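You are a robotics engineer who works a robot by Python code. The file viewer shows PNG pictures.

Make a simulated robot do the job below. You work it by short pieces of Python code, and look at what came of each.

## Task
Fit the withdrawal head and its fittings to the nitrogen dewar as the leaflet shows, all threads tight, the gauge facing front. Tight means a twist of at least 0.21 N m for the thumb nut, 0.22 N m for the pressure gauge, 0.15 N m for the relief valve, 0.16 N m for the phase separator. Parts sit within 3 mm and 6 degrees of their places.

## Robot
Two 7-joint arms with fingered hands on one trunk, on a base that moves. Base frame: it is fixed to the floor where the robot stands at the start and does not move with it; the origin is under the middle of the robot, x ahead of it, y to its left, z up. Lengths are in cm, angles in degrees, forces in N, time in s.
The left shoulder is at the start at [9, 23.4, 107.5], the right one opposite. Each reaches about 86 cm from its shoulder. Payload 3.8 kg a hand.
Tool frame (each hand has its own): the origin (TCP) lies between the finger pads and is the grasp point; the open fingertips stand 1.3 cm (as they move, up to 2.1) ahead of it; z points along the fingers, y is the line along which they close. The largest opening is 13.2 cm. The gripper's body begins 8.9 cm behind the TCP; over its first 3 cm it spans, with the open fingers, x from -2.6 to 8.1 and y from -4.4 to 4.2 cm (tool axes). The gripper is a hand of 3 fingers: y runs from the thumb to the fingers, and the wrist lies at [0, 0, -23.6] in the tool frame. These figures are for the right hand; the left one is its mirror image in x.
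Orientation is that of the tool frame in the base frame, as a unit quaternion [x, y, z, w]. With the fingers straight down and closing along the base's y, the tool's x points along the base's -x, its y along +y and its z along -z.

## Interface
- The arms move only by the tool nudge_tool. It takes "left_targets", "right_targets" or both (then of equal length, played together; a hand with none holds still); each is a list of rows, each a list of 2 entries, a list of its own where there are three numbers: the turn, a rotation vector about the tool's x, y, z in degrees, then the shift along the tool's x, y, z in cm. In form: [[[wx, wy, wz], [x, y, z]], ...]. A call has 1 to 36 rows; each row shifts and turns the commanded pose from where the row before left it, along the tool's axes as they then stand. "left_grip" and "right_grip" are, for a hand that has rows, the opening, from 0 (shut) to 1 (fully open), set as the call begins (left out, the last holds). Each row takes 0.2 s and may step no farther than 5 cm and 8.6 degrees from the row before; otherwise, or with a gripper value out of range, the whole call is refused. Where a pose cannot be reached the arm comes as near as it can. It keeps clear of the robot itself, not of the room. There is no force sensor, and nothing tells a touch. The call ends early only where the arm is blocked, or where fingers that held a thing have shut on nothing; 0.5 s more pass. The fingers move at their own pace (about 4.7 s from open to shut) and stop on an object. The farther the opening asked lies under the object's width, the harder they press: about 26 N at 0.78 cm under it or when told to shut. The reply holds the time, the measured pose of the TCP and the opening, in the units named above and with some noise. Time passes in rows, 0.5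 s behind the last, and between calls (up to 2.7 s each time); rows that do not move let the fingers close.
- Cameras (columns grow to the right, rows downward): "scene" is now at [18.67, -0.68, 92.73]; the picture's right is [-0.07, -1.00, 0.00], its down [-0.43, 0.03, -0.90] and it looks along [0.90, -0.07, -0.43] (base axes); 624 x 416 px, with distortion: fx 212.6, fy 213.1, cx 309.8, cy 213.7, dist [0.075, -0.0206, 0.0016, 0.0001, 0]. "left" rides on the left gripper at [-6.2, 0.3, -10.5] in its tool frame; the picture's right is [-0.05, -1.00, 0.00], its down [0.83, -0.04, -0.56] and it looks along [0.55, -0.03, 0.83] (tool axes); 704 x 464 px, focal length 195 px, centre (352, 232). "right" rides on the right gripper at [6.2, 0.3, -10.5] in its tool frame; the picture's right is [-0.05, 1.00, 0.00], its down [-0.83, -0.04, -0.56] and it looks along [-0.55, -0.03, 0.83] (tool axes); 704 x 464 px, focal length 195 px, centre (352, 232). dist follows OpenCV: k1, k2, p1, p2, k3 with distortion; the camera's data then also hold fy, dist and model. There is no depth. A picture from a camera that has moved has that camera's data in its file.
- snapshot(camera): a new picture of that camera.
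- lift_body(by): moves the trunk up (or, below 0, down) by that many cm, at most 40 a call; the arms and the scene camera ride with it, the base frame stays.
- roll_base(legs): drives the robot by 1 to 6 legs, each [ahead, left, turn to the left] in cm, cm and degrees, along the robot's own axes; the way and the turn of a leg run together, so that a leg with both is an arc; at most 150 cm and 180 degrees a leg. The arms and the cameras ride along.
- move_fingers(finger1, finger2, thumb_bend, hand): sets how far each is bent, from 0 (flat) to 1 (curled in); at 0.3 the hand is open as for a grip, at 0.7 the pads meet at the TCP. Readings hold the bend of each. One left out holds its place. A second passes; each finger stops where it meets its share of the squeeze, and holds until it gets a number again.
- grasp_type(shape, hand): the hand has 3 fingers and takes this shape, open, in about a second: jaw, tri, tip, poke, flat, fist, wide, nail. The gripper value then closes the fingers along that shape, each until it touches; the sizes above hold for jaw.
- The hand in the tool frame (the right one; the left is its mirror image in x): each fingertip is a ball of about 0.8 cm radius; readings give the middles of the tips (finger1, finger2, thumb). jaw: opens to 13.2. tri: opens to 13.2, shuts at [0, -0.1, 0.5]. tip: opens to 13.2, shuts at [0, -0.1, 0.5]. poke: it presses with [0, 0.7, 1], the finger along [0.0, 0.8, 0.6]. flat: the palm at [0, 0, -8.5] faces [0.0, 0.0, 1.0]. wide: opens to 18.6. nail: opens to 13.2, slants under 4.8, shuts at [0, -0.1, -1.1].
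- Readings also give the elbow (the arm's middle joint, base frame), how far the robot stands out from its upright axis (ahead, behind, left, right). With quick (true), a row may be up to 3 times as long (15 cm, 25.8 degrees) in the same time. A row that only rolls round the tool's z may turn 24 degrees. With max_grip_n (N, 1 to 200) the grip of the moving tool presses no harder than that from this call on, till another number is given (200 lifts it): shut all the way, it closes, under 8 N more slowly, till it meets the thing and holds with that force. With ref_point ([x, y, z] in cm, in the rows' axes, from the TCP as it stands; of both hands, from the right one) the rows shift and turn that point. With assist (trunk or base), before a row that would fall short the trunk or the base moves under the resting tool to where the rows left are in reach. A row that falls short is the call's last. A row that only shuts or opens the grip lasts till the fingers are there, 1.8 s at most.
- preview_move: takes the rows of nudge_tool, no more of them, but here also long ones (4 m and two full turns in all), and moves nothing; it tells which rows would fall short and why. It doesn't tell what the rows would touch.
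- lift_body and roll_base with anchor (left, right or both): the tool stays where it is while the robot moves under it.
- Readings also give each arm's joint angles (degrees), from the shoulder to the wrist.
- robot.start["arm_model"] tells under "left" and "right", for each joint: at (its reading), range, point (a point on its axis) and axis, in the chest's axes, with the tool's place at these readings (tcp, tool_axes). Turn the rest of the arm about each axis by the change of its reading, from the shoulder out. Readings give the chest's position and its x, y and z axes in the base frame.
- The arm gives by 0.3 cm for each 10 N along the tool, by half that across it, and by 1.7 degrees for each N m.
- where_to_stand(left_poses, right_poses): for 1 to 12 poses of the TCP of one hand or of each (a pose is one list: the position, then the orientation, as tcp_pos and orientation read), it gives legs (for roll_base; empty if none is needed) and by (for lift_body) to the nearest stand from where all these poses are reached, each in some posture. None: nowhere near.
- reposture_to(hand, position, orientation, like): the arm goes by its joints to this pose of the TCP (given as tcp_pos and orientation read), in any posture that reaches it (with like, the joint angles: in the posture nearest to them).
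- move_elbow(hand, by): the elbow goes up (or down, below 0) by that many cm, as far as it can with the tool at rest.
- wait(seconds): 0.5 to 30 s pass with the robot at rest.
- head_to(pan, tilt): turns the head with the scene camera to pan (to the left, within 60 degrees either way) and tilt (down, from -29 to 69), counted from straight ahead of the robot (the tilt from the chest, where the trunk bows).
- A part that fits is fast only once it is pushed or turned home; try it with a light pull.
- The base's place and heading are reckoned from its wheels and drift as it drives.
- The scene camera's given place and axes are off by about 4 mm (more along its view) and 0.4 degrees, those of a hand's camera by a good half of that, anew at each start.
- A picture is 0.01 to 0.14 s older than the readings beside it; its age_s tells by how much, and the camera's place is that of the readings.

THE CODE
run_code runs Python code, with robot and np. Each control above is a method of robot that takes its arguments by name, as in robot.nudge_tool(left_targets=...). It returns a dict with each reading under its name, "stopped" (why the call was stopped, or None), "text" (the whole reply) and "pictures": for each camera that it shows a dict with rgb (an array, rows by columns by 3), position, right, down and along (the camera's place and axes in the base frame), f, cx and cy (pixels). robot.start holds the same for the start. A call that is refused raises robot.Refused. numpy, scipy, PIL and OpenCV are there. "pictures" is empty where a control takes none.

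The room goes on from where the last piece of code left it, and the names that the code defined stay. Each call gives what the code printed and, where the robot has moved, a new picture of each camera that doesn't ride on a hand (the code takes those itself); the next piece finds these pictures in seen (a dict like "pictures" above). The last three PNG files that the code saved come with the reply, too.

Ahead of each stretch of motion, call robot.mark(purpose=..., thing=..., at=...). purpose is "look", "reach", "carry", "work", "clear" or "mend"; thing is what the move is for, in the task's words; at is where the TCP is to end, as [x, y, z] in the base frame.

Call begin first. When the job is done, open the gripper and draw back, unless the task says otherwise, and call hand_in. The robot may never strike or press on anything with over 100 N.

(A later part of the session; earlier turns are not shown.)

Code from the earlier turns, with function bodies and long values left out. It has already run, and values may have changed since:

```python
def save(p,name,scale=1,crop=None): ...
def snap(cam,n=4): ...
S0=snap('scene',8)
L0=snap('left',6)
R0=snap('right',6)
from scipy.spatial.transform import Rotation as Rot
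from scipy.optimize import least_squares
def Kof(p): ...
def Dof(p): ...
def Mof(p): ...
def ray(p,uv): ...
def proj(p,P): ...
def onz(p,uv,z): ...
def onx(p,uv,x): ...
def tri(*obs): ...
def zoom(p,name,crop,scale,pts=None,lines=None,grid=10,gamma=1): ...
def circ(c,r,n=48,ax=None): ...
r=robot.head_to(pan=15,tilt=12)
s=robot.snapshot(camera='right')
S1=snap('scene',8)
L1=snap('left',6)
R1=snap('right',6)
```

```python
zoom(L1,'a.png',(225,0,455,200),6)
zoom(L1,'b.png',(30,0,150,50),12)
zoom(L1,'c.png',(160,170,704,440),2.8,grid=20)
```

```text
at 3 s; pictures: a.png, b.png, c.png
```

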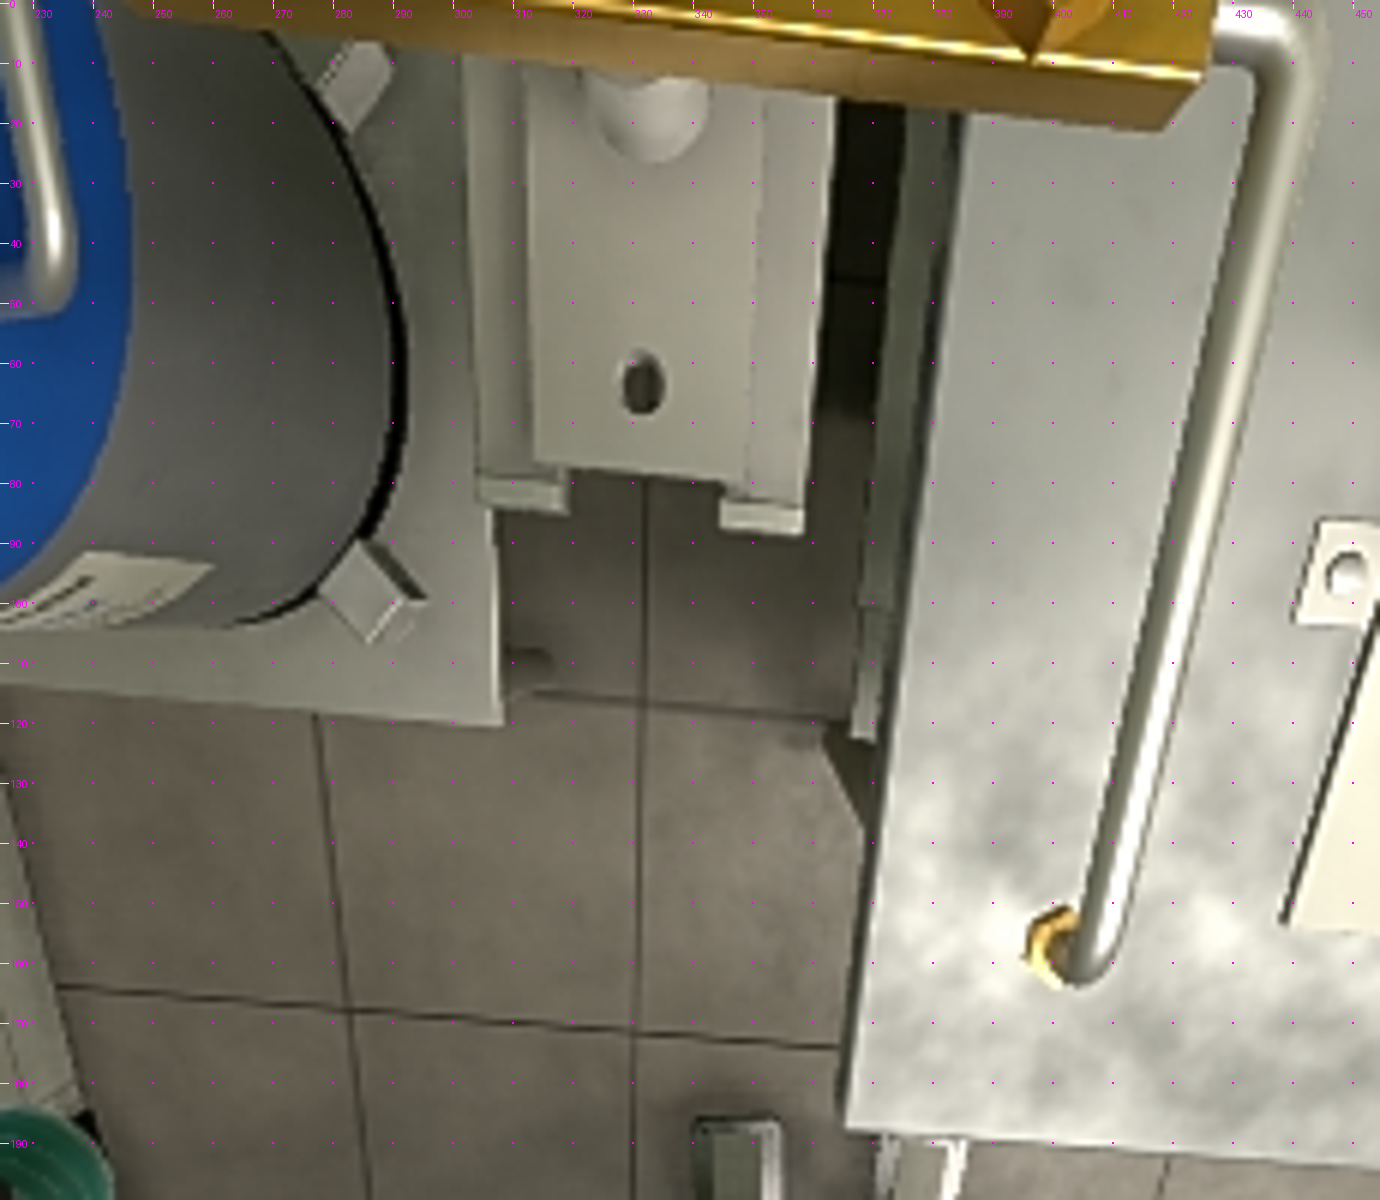

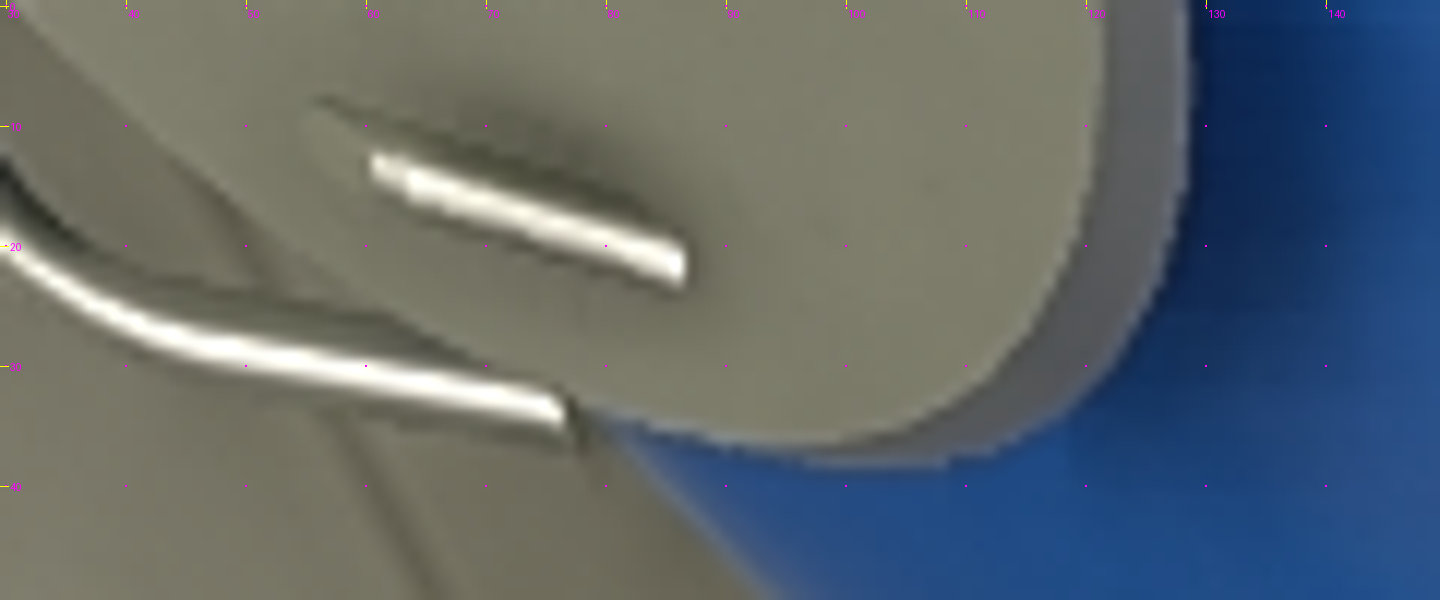

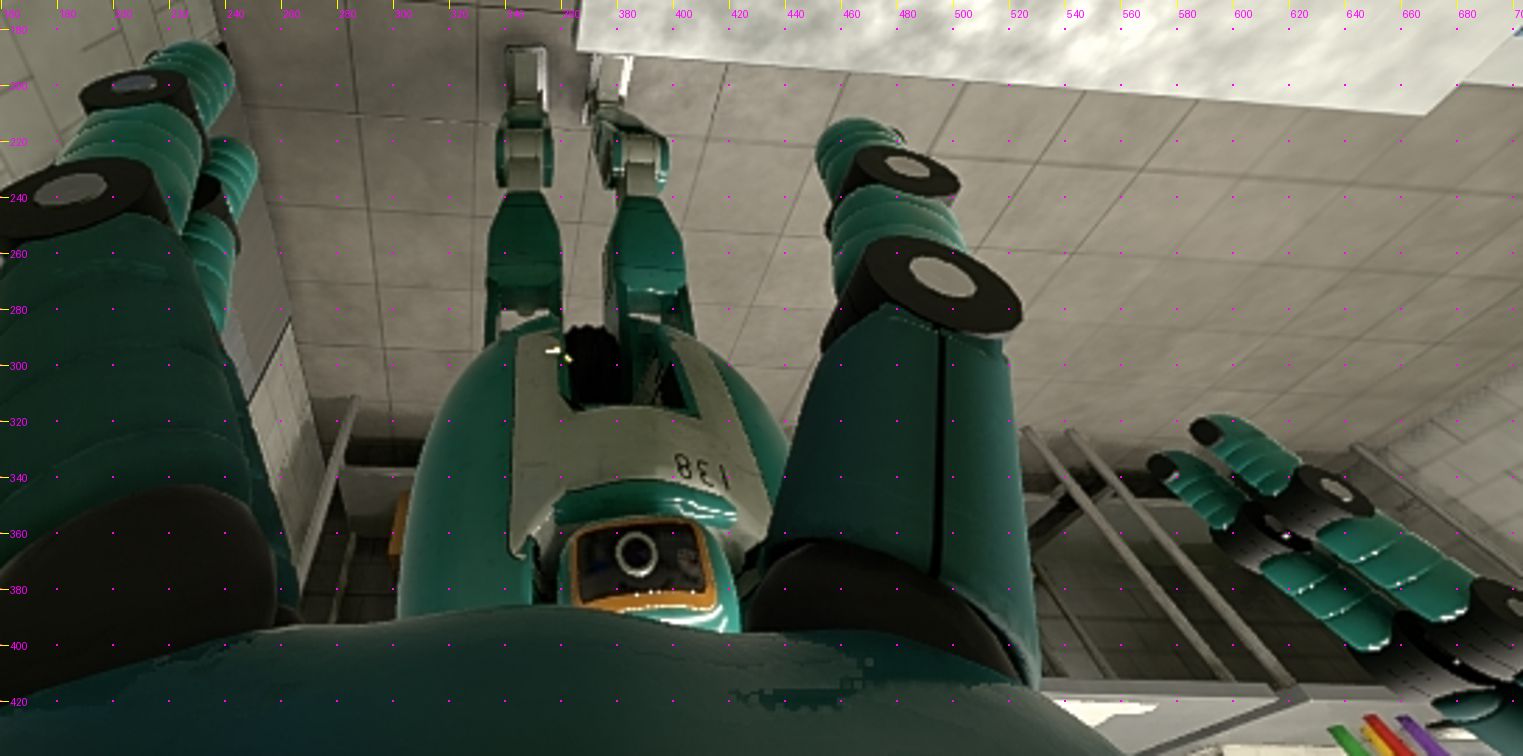

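```python
PIC={'S0':(S0,'scene'),'L0':(L0,'left'),'R0':(R0,'right'),'S1':(S1,'scene'),'L1':(L1,'left'),'R1':(R1,'right')}
OBS={
'trayFL':{'S0':(333.5,167.5),'L0':(468.8,170.2),'S1':(424.3,338.7),'L1':(439.5,153.7),'R1':(430.8,195.4)},
'trayFR':{'S0':(565.5,161.7),'L0':(692,188.7),'L1':(609.8,168.8),'R1':(271.3,199.5)},
'trayBL':{'S0':(321.5,147.8),'S1':(406,276.2),'L1':(481.7,16.4)},
'trayBR':{'R0':(274.7,296.6),'R1':(288.6,262.6)},
'sep':{'S0':(413.3,112.8),'L0':(655.5,144.3),'R0':(377.3,278.9),'S1':(526.3,288.3),'L1':(557,131.1),'R1':(371.1,236.8)},
'pin1':{'S0':(353.7,152.6),'L0':(518.3,140),'S1':(447.8,315.3),'L1':(472.7,130),'R1':(410.1,216.7)},
'pin2':{'S0':(396.3,151.8),'L0':(573,144.3),'R0':(385.5,248.3),'S1':(506.3,326),'L1':(512.2,133.3)},
'nut1':{'S0':(517,146),'R0':(275,251.3),'L1':(617.4,146),'R1':(291.4,219.5)},
'nut2':{'S0':(470.8,139.5),'R0':(290.2,286.8),'L1':(662.1,80.8),'R1':(302,251.6),'S1':(621,310.4)},
'relief':{'S0':(386.3,122),'R0':(379.7,300.3),'S1':(487,273),'L1':(578.5,60),'R1':(373.8,260.3)},
'gaugec':{'S0':(346,122.7),'R0':(425.3,297.3),'S1':(436.3,267.7),'R1':(410.5,256.7)},
'ring':{'S0':(359.2,156.2),'L0':(529,129.5),'R0':(417,250),'L1':(480,123.3),'R1':(403.6,219.5),'S1':(454.6,317.7)},
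'fhole':{'S0':(214.7,136.7),'L0':(321.3,42.5),'R0':(556.7,280.5),'S1':(309.5,264.4),'L1':(331.3,63)},
'plFL':{'S0':(197.2,137.7),'L0':(294.7,63.3),'R0':(575,273.7),'L1':(313.3,76.5),'S1':(296,266.8)},
'plFR':{'S0':(227.5,138.3),'L0':(347.7,68.5),'L1':(348.7,80),'S1':(318.7,269.3)},
'lipR':{'L0':(361.8,81.8),'L1':(358.4,88.7),'S1':(325,275.5)},
'studM':{'S0':(215.3,87),'R0':(581.3,338),'S1':(315.4,223.3)},
'studG':{'S0':(174.8,86),'R0':(626,337),'S1':(287,221.5),'R1':(564,284.5)},
'stem':{'S0':(252.7,74.8),'S1':(346.2,217)},
'barTL':{'S0':(163.5,93.7),'S1':(278.6,226.7),'R1':(570.3,276.3)},
'barBL':{'S0':(167.7,108.8),'S1':(279.2,236.8),'R1':(561,268.6)},
'barTR':{'S1':(359,234),'L1':(424.8,12.8)},
'barBR':{'S1':(358.4,244),'L1':(418.2,21.5)},
'bstud':{'S0':(71.5,124.5),'R0':(689,320),'S1':(217.5,232),'R1':(627,280.2)},
'fstud':{'S0':(18.3,128.8),'S1':(190.5,243.5),'R1':(660.3,249.5),'L1':(58.5,11.5)},
'neck':{'S0':(54.5,140.3),'S1':(205.5,246.2),'R1':(630.2,258.5)},
'tabFL':{'S0':(230.5,193),'L0':(370.3,212),'L1':(365.5,187.3)},
'spouthex':{'S0':(274.2,125.5),'L0':(422,179),'L1':(402,157.5),'S1':(364.7,290.3)},
'spouttip':{'S0':(275.2,142),'S1':(364.3,303.5)},
'stand':{'L0':(302.6,122.5),'L1':(308.5,120.4),'S0':(180.3,399.5)},
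'floor1':{'L0':(328.7,176.7),'L1':(330.3,171.5)},
}
KNOWN=[] # (pic, world point, uv)
def toolpose(p,cam):
    return np.array(p['position'])-Mof(p)@CM[cam].T@CP[cam], Mof(p)@CM[cam].T
CM={};CP={}
for cam,p in (('left',L0),('right',R0)):
    Rt=Rot.from_quat(robot.start[cam+'_orientation']).as_matrix(); CM[cam]=Rt.T@Mof(p); CP[cam]=Rt.T@(p['position']-np.array(robot.start[cam+'_tcp_pos']))
print(CM,CP)
tp,Rt=toolpose(L1,'left'); print(tp)
KNOWN+= [('S1',tp+Rt@np.array([0,-7.59,.33]),(366.8,137.2)),('S1',tp+Rt@np.array([1.15,7.37,.54]),(260.2,140.2))]
def adj(p,e):
    q=dict(p); M=Mof(p); q['position']=np.array(p['position'])+M@e[:3]; M2=M@Rot.from_rotvec(np.radians(e[3:6])).as_matrix()
    q['right'],q['down'],q['along']=M2.T; return q
cams=['scene','left','right']
def bundle(PIC,OBS,KNOWN,sp=0.05,sa=0.08):
    names=list(OBS); pn=list(PIC)
    X0=np.array([tri(*[(PIC[k][0],uv) for k,uv in OBS[n].items()])[0] for n in names])
    def un(x):
        E=x[:18].reshape(3,6); N=x[18:18+6*len(pn)].reshape(-1,6); X=x[18+6*len(pn):].reshape(-1,3)
        return E,N,X,{k:adj(PIC[k][0],E[cams.index(PIC[k][1])]+N[i]) for i,k in enumerate(pn)}
    def f(x):
        E,N,X,P=un(x); r=[]
        for k in pn:
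            idx=[i for i,n in enumerate(names) if k in OBS[n]]
            if idx: r+=list(((proj(P[k],X[idx])-np.array([OBS[names[i]][k] for i in idx]))/0.35).ravel())
        for k,W,uv in KNOWN: r+=list((proj(P[k],W)[0]-uv)/0.6)
        r+=list((E/np.array([[.3,.3,.5,.35,.35,.3],[.17,.17,.25,.22,.22,.18],[.17,.17,.25,.22,.22,.18]])).ravel())
        r+=list((N/np.array([sp]*3+[sa]*3)).ravel())
        return np.array(r)
    s=least_squares(f,np.r_[np.zeros(18+6*len(pn)),X0.ravel()],loss='soft_l1',f_scale=2)
    E,N,X,P=un(s.x)
    return dict(zip(cams,E)),N,dict(zip(names,X)),P
E,N,X,P=bundle(PIC,OBS,KNOWN)
print(E);print(N)
for n in X: print(n,X[n],np.array([proj(P[k],X[n])[0]-uv for k,uv in OBS[n].items()]).ravel())
```

```text
{'left': array([[-0.05,  0.83,  0.55],
       [-1.  , -0.04, -0.03],
       [ 0.  , -0.55,  0.83]]), 'right': array([[-0.05, -0.83, -0.55],
       [ 1.  , -0.04, -0.03],
       [-0.  , -0.55,  0.83]])} {'left': array([ -6.14,   0.24, -10.51]), 'right': array([  6.13,   0.23, -10.5 ])}
[ 49.6    9.84 113.53]
{'scene': array([ 0.17, -0.01, -1.01, -0.34,  0.1 ,  0.22]), 'left': array([ 0.1 ,  0.08, -0.09,  0.21,  0.11,  0.02]), 'right': array([-0.2 , -0.03, -0.16, -0.06, -0.  , -0.02])}
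[[-0.   -0.01 -0.01 -0.03  0.02  0.02]
 [ 0.03  0.02  0.04 -0.01 -0.04 -0.  ]
 [-0.01  0.03 -0.01 -0.06 -0.01  0.02]
 [ 0.    0.01  0.    0.02 -0.02 -0.01]
 [-0.02 -0.02 -0.05  0.03  0.05  0.01]
 [-0.   -0.03 -0.    0.05  0.01 -0.02]]
trayFL [48.84 -6.72 85.61] [ 0.17  0.03 -0.23 -0.    0.19 -0.35 -0.35 -0.01 -0.25 -0.06]
trayFR [ 47.92 -40.66  85.67] [ 0.07 -0.33 -0.18 -0.22  0.03 -0.11 -0.13 -0.13]
trayBL [66.69 -7.19 85.69] [ 0.13  0.1  -0.12 -0.12  0.02  0.03]
trayBR [ 66.09 -41.22  85.66] [ 0.15  0.06 -0.18 -0.07]
sep [ 54.04 -19.81  92.57] [-0.12 -0.29 -0.05 -0.29 -0.08 -0.51  0.25 -0.07 -0.02  0.11  0.25  0.22]
pin1 [ 53.11 -10.73  86.89] [-0.02  0.23  0.52 -0.03 -0.17  0.3  -0.03  0.17  0.61  0.11]
pin2 [ 52.97 -17.78  86.88] [ 0.07  0.12  0.06  0.08  0.07  0.59 -0.38  0.5   0.33  0.27]
nut1 [ 52.11 -36.77  87.34] [ 0.11  0.02  0.11 -0.08  0.15 -0.09  0.17 -0.13]
nut2 [ 61.12 -36.22  87.36] [-0.06 -0.08  0.03 -0.13  0.23  0.07  0.09 -0.25 -0.09  0.14]
relief [ 62.06 -19.09  90.75] [-0.16  0.95 -0.41  1.07  0.23 -0.6  -0.41  0.24 -0.02  0.51]
gaugec [ 61.02 -10.97  90.99] [ 0.07  0.02  0.14 -0.03 -0.12 -0.14 -0.31 -0.1 ]
ring [ 54.19 -12.04  86.08] [-0.03  0.28 -0.07  0.54 -0.21  0.08  0.19 -0.27 -0.18 -0.03 -0.27 -0.31]
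fhole [60.3  13.09 88.83] [ 0.37 -0.41 -0.29  0.06 -0.28 -0.28 -0.08 -0.09  0.   -0.01]
plFL [58.75 15.64 88.72] [-0.4   0.1   0.35 -0.09  0.4  -0.56  0.23 -0.34 -0.07 -0.16]
plFR [58.61 10.59 88.72] [-0.42 -0.23 -0.04  0.07  0.13 -0.23  0.34  0.48]
lipR [57.7   9.13 88.14] [-0.1   0.11  0.01 -0.14  0.2  -0.01]
studM [65.18 12.89 96.67] [0.05 0.2  0.18 0.13 0.18 0.13]
studG [65.3  19.9  96.66] [-0.03  0.13 -0.12  0.24  0.2  -0.01  0.29 -0.28]
stem [64.91  5.93 98.66] [-0.11  0.03  0.14 -0.02]
barTL [64.42 21.74 95.42] [-0.12 -0.1   0.13  0.3  -0.03  0.13]
barBL [64.41 21.76 93.06] [-0.18 -0.14 -0.24 -0.33 -0.57 -0.18]
barTR [63.88  3.02 95.36] [ 0.22 -0.05 -0.1  -0.01]
barBR [63.81  3.04 93.14] [ 0.24 -0.05 -0.12 -0.01]
bstud [73.14 45.88 89.68] [ 0.27 -0.11 -0.11  0.1  -0.31  0.27  0.29 -0.08]
fstud [63.18 46.18 89.62] [ 0.16 -0.04 -0.13  0.12 -0.06  0.09 -0.12  0.15]
neck [68.13 46.04 87.06] [-0.07  0.08  0.19 -0.05  0.03 -0.01]
tabFL [41.2   6.36 84.82] [ 0.29 -0.07 -0.52 -0.2   0.    0.41]
spouthex [49.02  1.6  91.34] [-0.24 -0.08  0.71  0.21 -0.2  -0.37 -0.26  0.35]
spouttip [48.97  1.57 89.27] [ 0.19 -0.04 -0.21  0.03]
stand [48.98 27.77 30.75] [ 0.3  -0.21  0.01  0.09 -0.17 -0.01]
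floor1 [20.09 21.46  2.74] [-0.07 -0.02  0.08  0.02]
at 3 s; pictures: none, as the robot has not moved
```

```python
tp,Rt=toolpose(L1,'left')
def intool(p,uv,xt):
    o,d=ray(p,uv); o=Rt.T@(o-tp); d=Rt.T@d; return o+d*(xt-o[0])/d[0]
for n,uv,xt in [('th base',(335.5,56),0),('th k1',(355.7,90.3),1.0),('th k2',(365.5,118.2),0.9),('th tip',(366.8,137.2),0),('f base',(286,57),1.2),('f k1',(264,95.2),2.1),('f k2',(258,122.3),2.0),('f tip',(260.2,140.2),1.2),('lens',(304.5,31),5),('k1 edge',(364,90),1.0),('k2 edge',(372.6,118),.9),('fk1 edge',(258.5,95),2.1),('fk2 edge',(253.2,122),2.0)]:
    print(n,intool(P['S1'],uv,xt))
rc=X['ring']
zoom(P['L0'],'a.png',(490,90,570,165),10,lines=[circ([rc[0],rc[1],86.05],2.9),circ([rc[0],rc[1],86.05],2.1)])
n1=X['nut1'];n2=X['nut2']; sp=X['sep']; rl=X['relief']
ls=[circ(n1,1.6),circ(n1-[0,0,1.1],1.6),circ(n2,1.6),circ(n2-[0,0,1.1],1.6),circ([sp[0],sp[1],85.65],1.6),circ([sp[0],sp[1],91.1],1.6),circ([rl[0],rl[1],90.85],1.3),circ([rl[0],rl[1],89.05],1.3),circ([61.6,-27.1,88.1],2.7)]
zoom(P['L1'],'b.png',(480,25,704,175),6.5,lines=ls)
zoom(P['S0'],'c.png',(365,100,545,170),8,lines=ls)
```

```text
th base [ 0.   -3.05 -9.11]
th k1 [ 1.   -5.8  -4.85]
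th k2 [ 0.9  -7.16 -1.7 ]
th tip [ 0.   -7.46  0.41]
f base [ 1.2   3.02 -9.17]
f k1 [ 2.1   5.88 -4.88]
f k2 [ 2.    7.02 -1.72]
f tip [1.2  7.26 0.47]
lens [ 5.   -0.5  -9.52]
k1 edge [ 1.   -6.78 -4.8 ]
k2 edge [ 0.9  -8.01 -1.67]
fk1 edge [ 2.1   6.66 -4.96]
fk2 edge [ 2.    7.74 -1.78]
at 3 s; pictures: a.png, b.png, c.png
```

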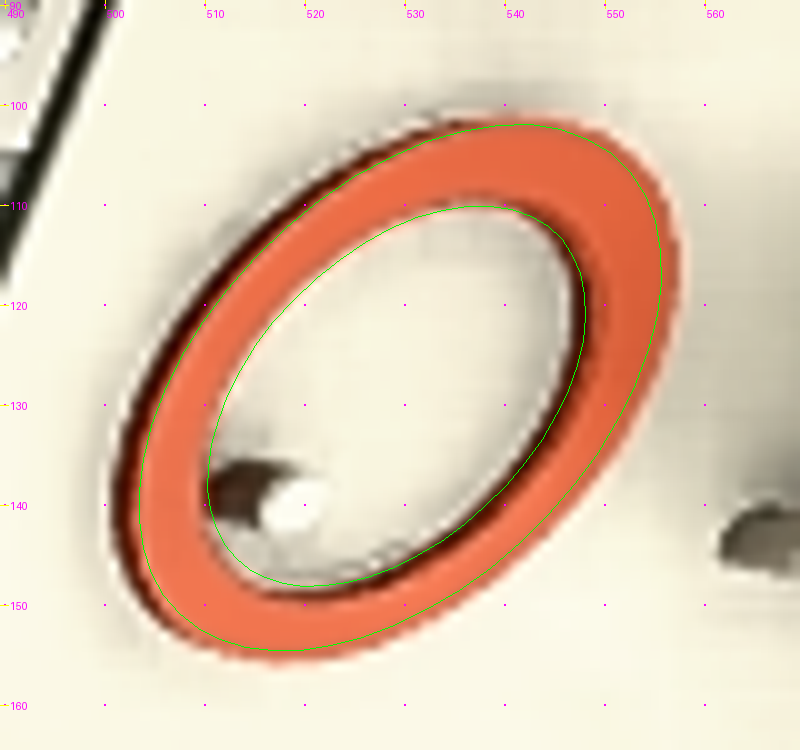

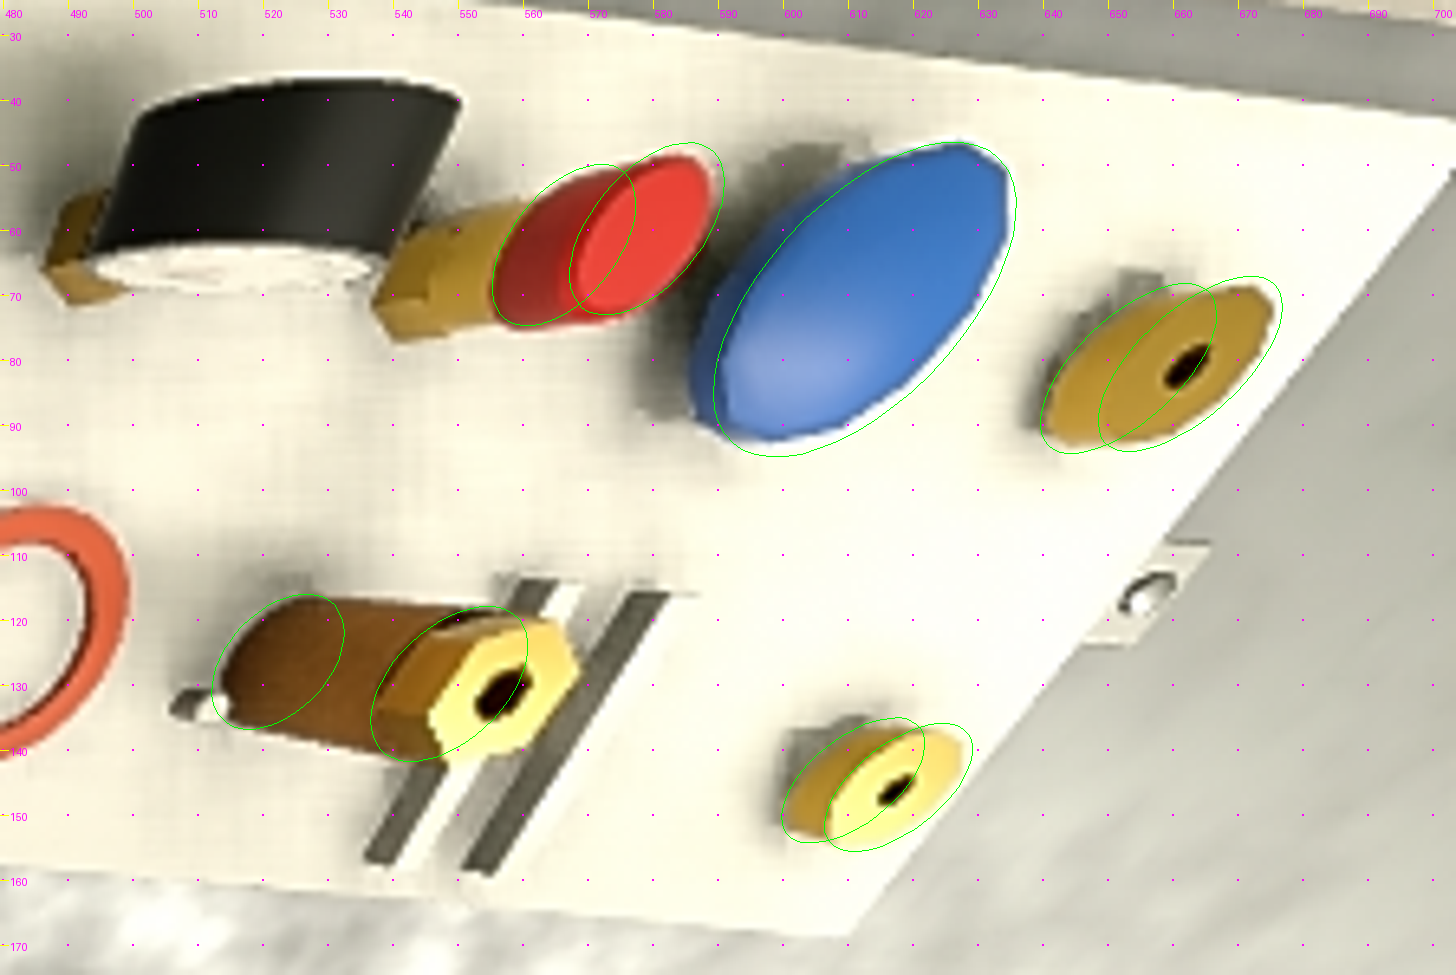

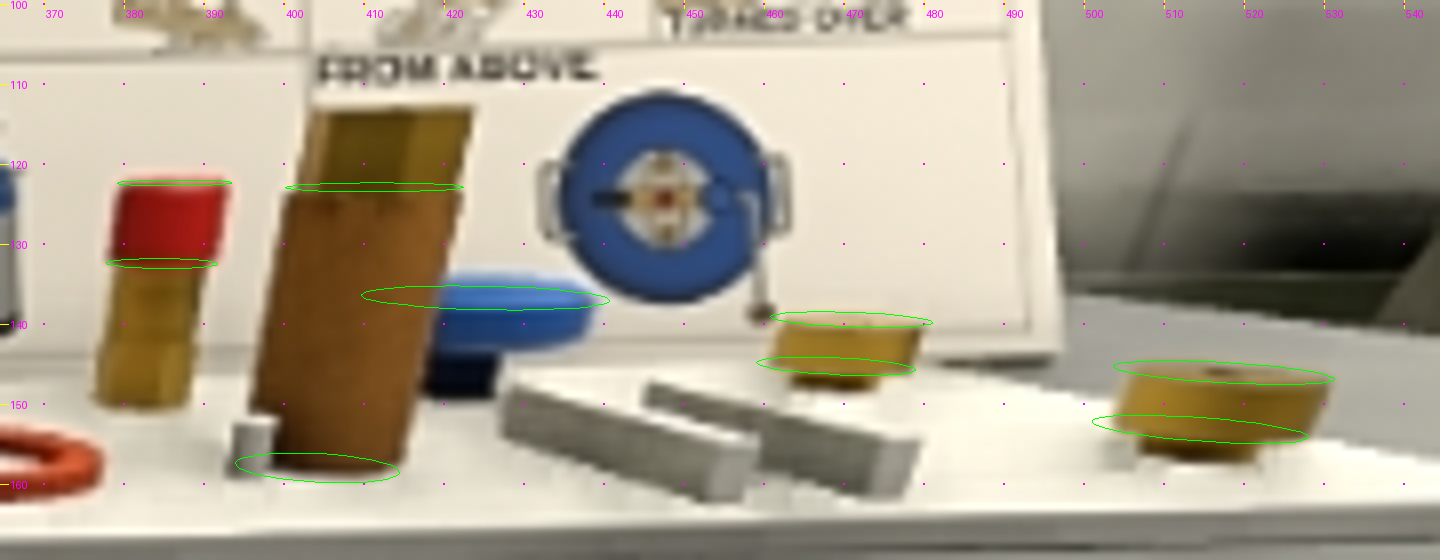

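```python
AM=robot.start['arm_model']
def Rz(a): return Rot.from_euler('z',a,degrees=True).as_matrix()
def Ry(a): return Rot.from_euler('y',a,degrees=True).as_matrix()
def Rx(a): return Rot.from_euler('x',a,degrees=True).as_matrix()
RD=np.diag([-1.,1,-1])
def Rd(yaw,tilt=0): return Rz(yaw)@RD@Ry(tilt)
def rodr(ax,a):
    ax=ax/np.linalg.norm(ax);K=np.array([[0,-ax[2],ax[1]],[ax[2],0,-ax[0]],[-ax[1],ax[0],0]]);return np.eye(3)+np.sin(a)*K+(1-np.cos(a))*K@K
AMn={h:{k:np.array(v,float) for k,v in AM[h].items()} for h in AM}
def fk(h,q):
    m=AMn[h];R=np.eye(3);t=np.zeros(3);pts=[];axs=[]
    for i in range(7):
        p=m['point'][i];a=m['axis'][i];pts.append(R@p+t);axs.append(R@a)
        Ri=rodr(a,np.radians(q[i]-m['at'][i])); t=t+R@(p-Ri@p);R=R@Ri
    return R@m['tcp']+t,R@m['tool_axes'].T,np.array(pts),np.array(axs)
last=r
def chest(r=None):
    r=r or last; return np.array(r['chest position']),np.array(r['chest axes']).T
cp,cR=chest()
for h in ('left','right'):
    p,R_,pts,_=fk(h,last[h+'_joint angles']); print(cp+cR@p,last[h+'_tcp_pos'],(cR@R_).round(3),cp+pts@cR.T)
def chest_at(st):
    cp,cR=chest(); b=last['robot x, y, heading']; D=Rz(st[2]-b[2])
    return np.array([st[0],st[1],0])+D@(cp-[b[0],b[1],0]),D@cR
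def ik(h,p,R_,q0,ch=None,it=60):
    cp,cR=ch or chest(); p=cR.T@(np.array(p)-cp);R_=cR.T@R_;q=np.array(q0,float);lo,hi=AMn[h]['range'].T
    for _ in range(it):
        pc,Rc,pts,axs=fk(h,q); e=np.r_[(p-pc)/30,Rot.from_matrix(R_@Rc.T).as_rotvec()]
        J=np.r_[np.cross(axs,pc-pts).T/30,axs.T]
        Ji=J.T@np.linalg.inv(J@J.T+1e-3*np.eye(6)); u=(q-(lo+hi)/2)/((hi-lo)/2)
        dq=np.degrees(Ji@e)+(np.eye(7)-Ji@J)@(-8*u**7)*(_<it-10)
        q=np.clip(q+dq*min(1,20/(np.abs(dq).max()+1e-9)),lo,hi)
    return q,np.linalg.norm(e[:3])*30,np.degrees(np.linalg.norm(e[3:])),cp+pts@cR.T
def cur(h,r=None):
    r=r or last; return np.array(r[h+'_tcp_pos'],float),Rot.from_quat(r[h+'_orientation']).as_matrix()
def torows(p0,R0,poses):
    rows=[]
    for p,R_ in poses:
        p=np.array(p,float)
        rows.append([np.degrees(Rot.from_matrix(R0.T@R_).as_rotvec()).round(4).tolist(),(R0.T@(p-p0)).round(4).tolist()]);p0,R0=p,R_
    return rows
def asnow(st,p,R_):
    b=last['robot x, y, heading'];D=Rz(b[2]-st[2]);return np.array([b[0],b[1],0])+D@(np.array(p)-[st[0],st[1],0]),D@R_
def prev(h,poses,st=None):
    if st is not None: poses=[asnow(st,p,R_) for p,R_ in poses]
    return robot.preview_move(**{h+'_targets':torows(*cur(h),poses)})['text']
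# head grasp: closing along x, camera on the -y side, fingers leaning to +y
for t in (25,30,40): print(t,Rd(88.4,-t).round(2).T)
tests=[('ring',[54.2,-12,87.5],Rd(60)),('nut2',[61.1,-36.2,87.6],Rd(60)),('nut1',[52.1,-36.8,87.6],Rd(60)),('bst',[73.1,45.9,90],Rd(180)),('fst',[63.2,46.2,90],Rd(180)),('gauge',[68.3,53,101],Rd(180)),('hd0',[65.2,11,95],Rd(88.4,-35)),('hd1',[65.2,11,141],Rd(88.4,-35)),('hd2',[68.1,44,141],Rd(88.4,-35)),('hd3',[68.1,44,94],Rd(88.4,-35))]
for st in [(20,28,25),(22,26,35),(24,30,20)]:
    print(st); ch=chest_at(st)
    for n,p,R_ in tests:
        best=min([ik('right',p,R_,np.r_[last['right_joint angles'][:6],j],ch) for j in (-100,0,100)],key=lambda s:round(s[1]+s[2],1))
        print('  ',n,best[0].round(0),round(best[1],1),round(best[2],1),best[3][3].round(0))
```

```text
[ 49.76   9.77 113.59] [49.71, 9.86, 113.76] [[-1. -0.  0.]
 [-0.  1.  0.]
 [-0.  0. -1.]] [[  0.55  17.28 117.74]
 [  2.85  23.45 119.81]
 [ 11.7   26.92 121.62]
 [ 33.2   32.36 126.76]
 [ 40.16  26.19 130.35]
 [ 49.72   9.72 137.22]
 [ 49.73   9.73 131.73]]
[ 37.77 -22.74 113.6 ] [37.69, -22.6, 113.67] [[-1.  0.  0.]
 [ 0.  1.  0.]
 [-0.  0. -1.]] [[  0.55 -17.5  117.74]
 [  2.85 -23.79 119.43]
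 [  8.68 -31.32 121.09]
 [ 24.24 -47.11 126.27]
 [ 30.2  -40.29 130.44]
 [ 37.76 -22.8  137.24]
 [ 37.76 -22.78 131.74]]
25 [[-0.03 -0.91 -0.42]
 [-1.    0.03  0.  ]
 [ 0.01  0.42 -0.91]]
30 [[-0.02 -0.87 -0.5 ]
 [-1.    0.03  0.  ]
 [ 0.01  0.5  -0.87]]
40 [[-0.02 -0.77 -0.64]
 [-1.    0.03  0.  ]
 [ 0.02  0.64 -0.77]]
(20, 28, 25)
   ring [ 41. 132. -86. 133. -85.  34.  65.] 0.0 0.0 [ 39. -19. 136.]
   nut2 [  42.  118. -103.   76.  -29.   46.   -7.] 0.0 0.0 [ 43. -21. 130.]
   nut1 [  44.  127. -115.   88.  -23.   38.  -19.] 0.0 0.0 [ 39. -21. 133.]
   bst [ 93.  30. -81.  62. -87.  81. -14.] 0.0 0.0 [ 63.  18. 118.]
   fst [ 94.  33. -84.  85. -88.  79.   6.] 0.0 0.0 [ 63.  17. 119.]
   gauge [108.  22. -85.  54. -75.  87. -12.] 0.0 0.0 [ 59.  24. 125.]
   hd0 [ 45. 115. -63. 124. -44.  36.  24.] 0.0 0.0 [ 46. -20. 130.]
   hd1 [138.  95. -75.  76. -44. 112.  63.] 0.0 0.0 [ 51. -13. 136.]
   hd2 [133.  50. -73.  54. -54.  93.  74.] 0.0 0.0 [ 57.  10. 142.]
   hd3 [ 73.  56. -64. 105. -98.  54.  89.] 0.0 0.0 [ 64.   1. 114.]
(22, 26, 35)
   ring [ 26. 141. -95. 141. -92.  14.  71.] 0.0 0.0 [ 47. -14. 140.]
   nut2 [  45.  127. -125.   84.  -10.   39.  -24.] 0.0 0.0 [ 49. -19. 133.]
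   nut1 [  50.  134. -138.   93.   -5.   33.  -38.] 0.0 0.0 [ 45. -19. 135.]
   bst [ 89.  43. -81.  77. -88.  80.  -3.] 0.0 0.0 [ 69.  17. 119.]
   fst [ 91.  42. -83.  95. -90.  79.  17.] 0.0 0.0 [ 69.  17. 119.]
   gauge [106.  34. -85.  69. -75.  86.   0.] 0.0 0.0 [ 66.  23. 126.]
   hd0 [ 53. 130. -82. 135. -34.  26.  13.] 0.0 0.0 [ 49. -18. 134.]
   hd1 [134. 104. -61.  86. -44. 115.  78.] 0.8 2.0 [ 57. -14. 134.]
   hd2 [133.  62. -72.  68. -57.  92.  85.] 0.0 0.0 [ 62.   8. 141.]
   hd3 [ 129.   53. -145.  115. -163.    1. -171.] 0.0 0.0 [ 65.  12. 137.]
(24, 30, 20)
   ring [ 40. 132. -86. 135. -87.  34.  63.] 0.0 0.0 [ 39. -19. 136.]
   nut2 [  43.  118. -100.   77.  -34.   47.   -7.] 0.0 0.0 [ 43. -21. 130.]
   nut1 [  44.  126. -112.   88.  -26.   39.  -19.] 0.0 0.0 [ 40. -20. 133.]
   bst [ 94.  29. -83.  71. -87.  80.  -9.] 0.0 0.0 [ 66.  17. 119.]
   fst [ 96.  30. -85.  91. -89.  78.  11.] 0.0 0.0 [ 66.  17. 120.]
   gauge [110.  21. -85.  63. -74.  85.  -6.] 0.0 0.0 [ 62.  24. 126.]
   hd0 [ 35. 115. -51. 127. -44.  36.  23.] 0.0 0.0 [ 46. -20. 130.]
   hd1 [136.  95. -72.  80. -40. 112.  64.] 0.0 0.0 [ 51. -14. 136.]
   hd2 [134.  50. -70.  62. -52.  91.  78.] 0.0 0.0 [ 59.   9. 142.]
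   hd3 [  74.   53.  -65.  110. -101.   55.   93.] 0.0 0.0 [ 65.   1. 114.]
at 3 s; pictures: none, as the robot has not moved
```

```python
print('wall',onz(P['L1'],(150,262),0),onz(P['L1'],(5,378),0), onz(P['R1'],(582,22),0))
B=(19,32,20)
print(prev('right',[([68.1,46,100],Rd(30)),([68.1,46,87],Rd(30)),([67,30,105],Rd(60,-15)),([65.2,11,95],Rd(88.4,-30)),([65.2,11,120],Rd(88.4,-30)),([65.2,11,142],Rd(88.4,-30)),([68.1,44,142],Rd(88.4,-30)),([68.1,44,94],Rd(88.4,-30))],B))
print(prev('right',[([61.1,-36.2,87.6],Rd(90)),([73.1,45.9,90],Rd(180)),([68.3,53,101],Rd(180)),([68.3,53,106],Rd(180))],B))
def look_R(zdir,xhint):
    z=np.array(zdir,float);z/=np.linalg.norm(z);x=np.array(xhint,float);x-=z*(x@z);x/=np.linalg.norm(x);return np.c_[x,np.cross(z,x),z]
def campose(cam,p,R_):
    q=dict(L0 if cam=='left' else R0);q['position']=np.array(p)+R_@CP[cam];q['right'],q['down'],q['along']=(R_@CM[cam]).T;return q
feat=np.array([[63.2,46.2,89],[73.1,45.9,89],[68.3,53,96],[68.1,46,96],[67.9,39,98],[52,34.8,88],[68.1,46,110]])
for p,R_ in [([62,68,99],look_R([.7,-.7,-.1],[0,0,-1])),([63,68,97],look_R([.75,-.65,0],[0,0,-1]))]:
    c=campose('left',p,R_);print(c['position'],np.array(p)-23.6*R_[:,2],proj(c,feat).round(0).tolist())
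    print(ik('left',p,R_,last['left_joint angles'],chest_at(B)))
    print(prev('left',[(p,R_)],B))
```

```text
wall [-65.2  174.65   0.  ] [-314.32  509.38    0.  ] [ 7.46 81.6   0.  ]
every row is in reach
right fingertips at the last pose, as now bent (base frame): [[43.3, -3.7, 93.0], [44.1, -1.8, 94.2], [57.6, -8.3, 93.7]]
right hand would fall short: row 3 (row 3: the arm would meet the other arm; short by 0.7 cm and 0.0 degrees; another posture of the arm reaches the last pose; with assist the robot looks for a place from which the rows are in reach)
right fingertips at the last pose, as now bent (base frame): [[52.4, -4.7, 105.5], [50.1, -3.9, 105.5], [56.4, 9.7, 105.6]]
[ 55.21  75.13 106.17] [ 45.4   84.6  101.37] [[439.0, 215.0], [391.0, 192.0], [397.0, 174.0], [425.0, 163.0], [451.0, 142.0], [531.0, 224.0], [463.0, 32.0]]
(array([  26.09,   33.02,    5.21,   91.18,  -74.41,   65.66, -154.07]), np.float64(1.1234667099445442e-14), np.float64(3.809644814806033e-14), array([[ 13.23,  48.42, 117.74],
       [ 11.74,  55.16, 117.82],
       [ 12.89,  60.89, 110.11],
       [ 18.25,  75.09,  93.15],
       [ 27.2 ,  79.34,  94.2 ],
       [ 45.38,  84.63, 101.38],
       [ 49.24,  80.76, 100.83]]))
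every row is in reach
left fingertips at the last pose, as now bent (base frame): [[60.1, 21.5, 100.1], [60.0, 21.7, 97.7], [46.4, 15.4, 98.9]]
[ 55.21  75.06 103.14] [45.17 83.46 97.  ] [[458.0, 223.0], [405.0, 199.0], [414.0, 174.0], [443.0, 167.0], [469.0, 148.0], [564.0, 237.0], [484.0, 32.0]]
(array([  72.86,   71.72, -101.52,   90.06, -127.31,  -48.34,  -63.19]), np.float64(7.32410687763558e-15), np.float64(2.6129451833359526e-14), array([[ 13.23,  48.42, 117.74],
       [ 12.99,  55.23, 118.84],
       [ 15.33,  64.62, 118.83],
       [ 22.91,  85.99, 116.86],
       [ 30.5 ,  87.13, 110.51],
       [ 45.14,  83.48,  97.01],
       [ 49.3 ,  79.88,  97.  ]]))
every row is in reach
left fingertips at the last pose, as now bent (base frame): [[60.7, 21.7, 98.1], [60.7, 21.7, 95.7], [47.6, 14.6, 97.0]]
at 3 s; pictures: scene
```

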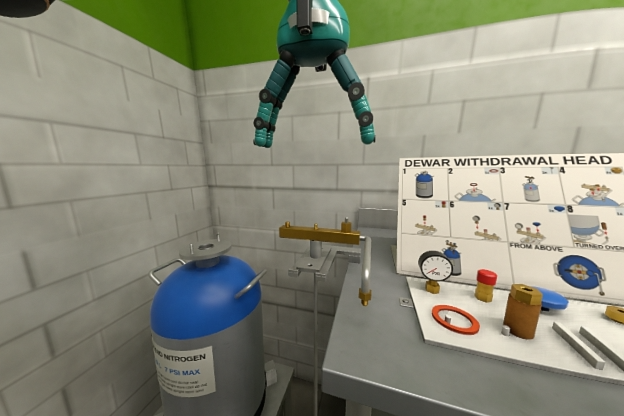

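```python
for uv in [(224,125),(233.5,163),(238,184)]: print(onz(P['L1'],uv,0))
for uv in [(535,128),(560,72),(580,25)]: print(onz(P['R1'],uv,0))
# corner line: intersect the vertical planes from two views
def vline(obs):
    A=[];b=[]
    for p,uv in obs:
        o,d=ray(p,uv);n=np.array([-d[1],d[0]]);n/=np.linalg.norm(n);A.append(n);b.append(n@o[:2])
    return np.linalg.lstsq(np.array(A),np.array(b),rcond=None)[0]
print('corner',vline([(P['S1'],(195,69)),(P['R1'],(571,284))]))
zoom(P['L1'],'a.png',(0,60,340,464),2.6,grid=20)
zoom(P['R1'],'b.png',(480,0,704,260),4,grid=20)
```

```text
[42.01 81.    0.  ]
[21.3  81.44  0.  ]
[ 7.88 82.22  0.  ]
[49.38 80.25  0.  ]
[24.79 81.12  0.  ]
[ 8.39 81.27  0.  ]
corner [106.76  74.82]
at 3 s; pictures: a.png, b.png
```

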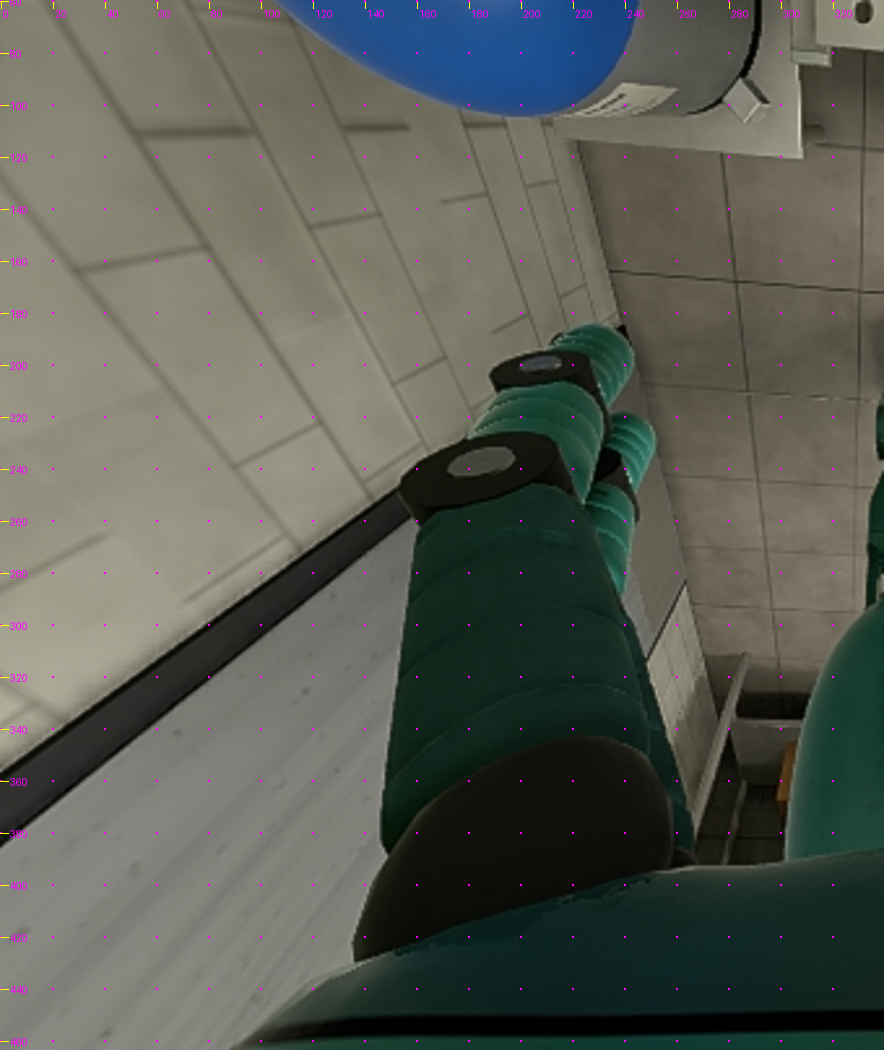

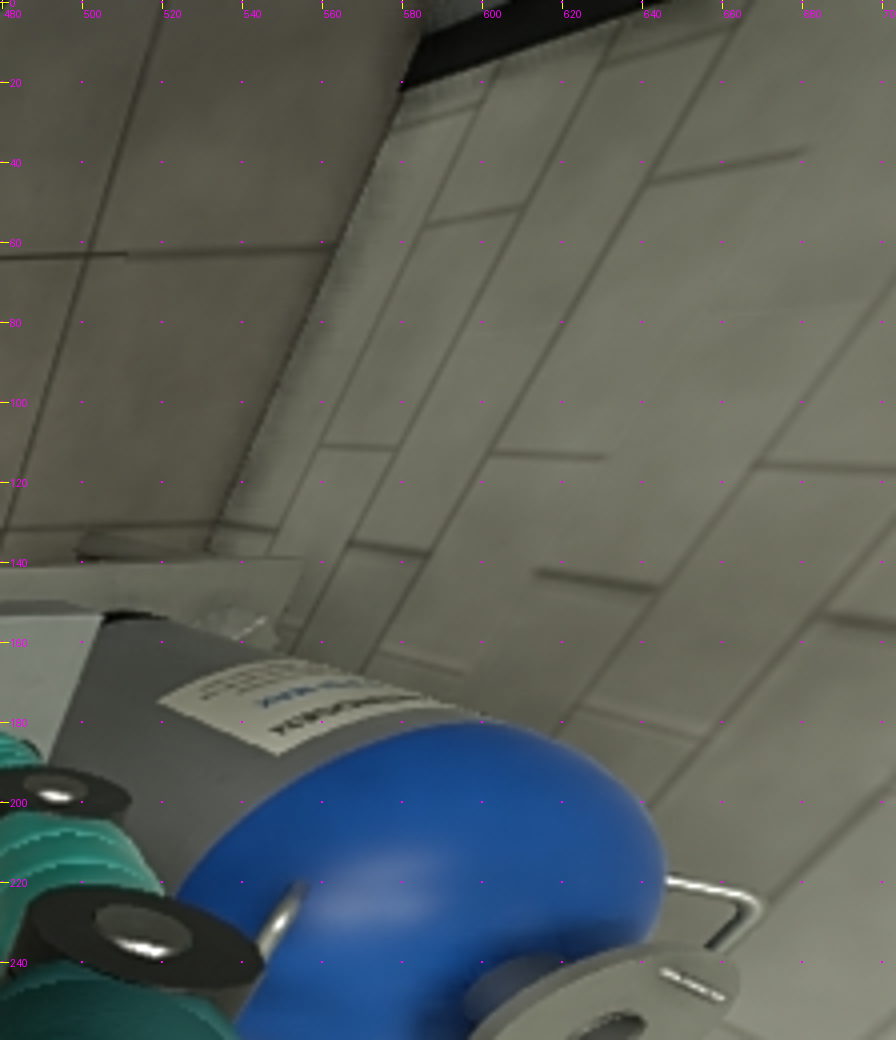

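```python
B=(20,31,20)
LP=(np.array([60,64.5,96.]),look_R([1,-.2,-.05],[0,0,-1]))
c=campose('left',*LP);print(c['position'],LP[0]-23.6*LP[1][:,2],proj(c,feat).round(0).tolist())
rng=np.random.default_rng(0);sol=[]
for i in range(40):
    q0=np.array([20,20,0,90,-90,20,-90])+rng.normal(0,35,7)
    q,e1,e2,pts=ik('left',*LP,q0,chest_at(B))
    if e1<.1: sol.append((pts[3][1],q.round(0),pts[3].round(0)))
for s_ in sorted(sol,key=lambda s:s[0]): print(s_[1],s_[2])
```

```text
[ 50.05  66.74 102.65] [36.89 69.12 97.16] [[500.0, 247.0], [451.0, 205.0], [442.0, 171.0], [499.0, 171.0], [562.0, 153.0], [717.0, 332.0], [599.0, -28.0]]
[  6.  -3.  15. 121.  59. -54.  39.] [14. 54. 85.]
[  5.   4.  10. 121.  60. -48.  44.] [12. 57. 85.]
[  4.  12.   5. 121.  60. -40.  50.] [10. 61. 86.]
[   4.   14.    3.  121. -121.   38. -128.] [10. 62. 86.]
[   4.   15.    2.  121. -121.   37. -127.] [10. 62. 86.]
[   4.   16.    2.  121. -121.   37. -126.] [10. 62. 87.]
[   4.   17.    1.  121. -121.   35. -125.] [ 9. 63. 87.]
[   4.   18.    1.  121. -121.   35. -125.] [ 9. 63. 87.]
[   4.   19.   -0.  121. -122.   34. -123.] [ 9. 64. 87.]
[   4.   22.   -2.  121. -123.   31. -120.] [ 9. 65. 88.]
[   4.   22.   -2.  121. -123.   31. -120.] [ 9. 65. 88.]
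[   4.   23.   -3.  121. -124.   30. -119.] [ 9. 66. 88.]
[   4.   23.   -3.  121. -124.   30. -119.] [ 9. 66. 88.]
[   4.   24.   -3.  121. -124.   30. -118.] [ 9. 66. 88.]
[   4.   24.   -3.  121. -124.   29. -118.] [ 9. 66. 88.]
[   4.   24.   -3.  121. -124.   29. -118.] [ 9. 66. 88.]
[   4.   24.   -3.  121. -124.   29. -118.] [ 9. 66. 88.]
[   4.   25.   -4.  121. -124.   29. -117.] [ 8. 67. 88.]
[   4.   25.   -4.  121. -125.   28. -116.] [ 8. 67. 88.]
[   4.   26.   -4.  121. -125.   28. -116.] [ 8. 67. 88.]
[   4.   26.   -4.  121. -125.   28. -116.] [ 8. 67. 88.]
[   4.   26.   -4.  121. -125.   28. -116.] [ 8. 67. 88.]
[   4.   28.   -6.  121. -127.   26. -113.] [ 8. 68. 89.]
[   4.   29.   -6.  121. -128.   25. -111.] [ 8. 69. 89.]
[   4.   29.   -7.  121. -128.   25. -110.] [ 8. 69. 89.]
[   4.   29.   -7.  121. -128.   25. -110.] [ 8. 69. 89.]
[   4.   30.   -7.  121. -128.   24. -110.] [ 8. 69. 89.]
[   4.   30.   -7.  121. -128.   24. -110.] [ 8. 69. 89.]
[   4.   30.   -7.  121. -129.   24. -109.] [ 8. 69. 89.]
[   4.   30.   -7.  121. -129.   24. -109.] [ 8. 69. 89.]
[   4.   30.   -7.  121. -129.   24. -109.] [ 8. 69. 90.]
[   4.   30.   -8.  121. -129.   24. -108.] [ 8. 69. 90.]
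[  45.   75.  -73.  123.  -61.  -39. -142.] [ 16.  86. 111.]
[  45.   75.  -74.  123.  -61.  -39. -142.] [ 16.  86. 111.]
[  46.   75.  -75.  123.  -61.  -39. -142.] [ 16.  86. 111.]
[  46.   75.  -75.  123.  -61.  -39. -142.] [ 16.  86. 111.]
[  47.   75.  -76.  123.  -61.  -40. -141.] [ 17.  86. 112.]
[  55.   76.  -86.  123.  -62.  -44. -138.] [ 18.  86. 114.]
[  55.   76.  -86.  123.  -62.  -45. -137.] [ 18.  86. 114.]
at 3 s; pictures: none, as the robot has not moved
```

```python
LP=(np.array([63,65.5,100.]),look_R([1,-.2,-.12],[0,0,-1]))
c=campose('left',*LP);print(c['position'],LP[0]-23.6*LP[1][:,2],proj(c,feat).round(0).tolist())
qL,e1,e2,pts=ik('left',*LP,[10,16,2,115,-121,37,-126],chest_at(B));print(qL,e1,pts.round(0))
q0=np.array(last['left_joint angles']);cp,cR=chest()
for s_ in np.linspace(0,1,9):
    p,R_,pts,_=fk('left',q0+(qL-q0)*s_);print((cp+cR@p).round(0),(cp+cR@(p+8.4*R_[:,1])).round(0),(cp+cR@(p-8.4*R_[:,1])).round(0),(cp+cR@pts[3]).round(0))
from scipy.spatial.transform import Slerp
from scipy.ndimage import gaussian_filter1d
def path(p0,R0,wps,v=3.5,w=7.5,blend=0.0):
    """rows along a polyline of poses, eased at both ends; blend rounds corners (in rows)"""
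    Ps=[np.array(p0,float)]+[np.array(p,float) for p,_ in wps];Rs=[R0]+[R_ for _,R_ in wps]
    d=[max(np.linalg.norm(Ps[i+1]-Ps[i])/v,np.degrees(Rot.from_matrix(Rs[i].T@Rs[i+1]).magnitude())/w,1e-3) for i in range(len(wps))]
    T=np.r_[0,np.cumsum(d)];Lh=T[-1]
    n=max(1,int(np.ceil(Lh-1e-6)))+(1 if Lh>1.5 else 0)
    wt=np.ones(n)
    if Lh>1.5: wt[0]=wt[-1]=0.5
    ts=np.minimum(np.cumsum(wt)/wt.sum()*Lh,Lh);sl=Slerp(T,Rot.from_matrix(Rs));Ps=np.array(Ps)
    f=lambda t:np.array([np.interp(t,T,Ps[:,k]) for k in range(3)])
    out=[]
    for t in ts:
        b=min(blend,t,Lh-t); out.append((np.mean([f(t+u) for u in np.linspace(-b,b,9)],0),sl(t).as_matrix()))
    return out
def show(r,h='right'):
    p,R_=cur(h,r)
    print('t',r['t'],'stopped',r['stopped'],'| tcp',p,'z',R_[:,2].round(3).tolist(),'yaw',round(np.degrees(np.arctan2(R_[1,1],R_[0,1]))-90,2),'| w',r[h+'_gripper_width'],r[h+'_fingertips'],'| q',r[h+'_joint angles'],'elb',r[h+'_elbow'])
CMD={}
def send(h,poses,grip=None,quiet=False,**kw):
    """poses are absolute; rows start from the tracked commanded pose"""
    global last
    for i in range(0,len(poses),36):
        part=poses[i:i+36]; a={h+'_targets':torows(*CMD[h],part)}
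        if grip is not None: a[h+'_grip']=float(grip)
        a.update(kw); r=robot.nudge_tool(**a); last=r; CMD[h]=(np.array(part[-1][0],float),part[-1][1])
        if r['stopped']:
            print(r['text']); CMD[h]=cur(h); break
    if not quiet:
        show(r,h);p,R_=cur(h);print('   err',p-CMD[h][0],np.degrees(Rot.from_matrix(R_@CMD[h][1].T).as_rotvec()))
    return r
def go(h,wps,grip=None,v=3.5,w=7.5,blend=1.5,**kw): return send(h,path(*CMD[h],wps,v,w,blend),grip,**kw)
def cs(cam,n=4): return adj(snap(cam,n),E[cam])
```

```text
[ 53.52  67.64 107.33] [ 40.02  70.1  102.76] [[508.0, 282.0], [460.0, 229.0], [455.0, 212.0], [511.0, 209.0], [575.0, 191.0], [710.0, 378.0], [633.0, 32.0]]
[  13.2    19.79    2.63  121.92 -131.05   45.18 -110.29] 1.004859173557616e-14 [[ 14.  47. 118.]
 [ 12.  54. 118.]
 [ 12.  57. 109.]
 [ 14.  66.  88.]
 [ 24.  68.  91.]
 [ 40.  70. 103.]
 [ 45.  69. 102.]]
[ 50.  10. 114.] [ 50.  18. 114.] [ 50.   1. 114.] [ 33.  32. 127.]
[ 50.   6. 108.] [ 52.  14. 107.] [ 48.  -2. 109.] [ 34.  33. 121.]
[ 50.   2. 104.] [ 54.   9. 101.] [ 47.  -5. 107.] [ 33.  33. 114.]
[ 50.  -1. 102.] [55.  5. 98.] [ 45.  -7. 105.] [ 32.  34. 108.]
[ 50.  -2. 101.] [56.  3. 97.] [ 45.  -7. 104.] [ 29.  35. 103.]
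[ 51.  -1. 101.] [57.  4. 97.] [ 45.  -5. 104.] [24. 35. 97.]
[ 53.   3. 101.] [59.  8. 98.] [ 46.  -2. 103.] [19. 35. 93.]
[ 53.   9. 101.] [59. 15. 99.] [ 48.   3. 102.] [14. 35. 90.]
[ 53.  18. 100.] [ 57.  25. 100.] [ 48.  10. 100.] [ 7. 35. 88.]
at 3 s; pictures: none, as the robot has not moved
```

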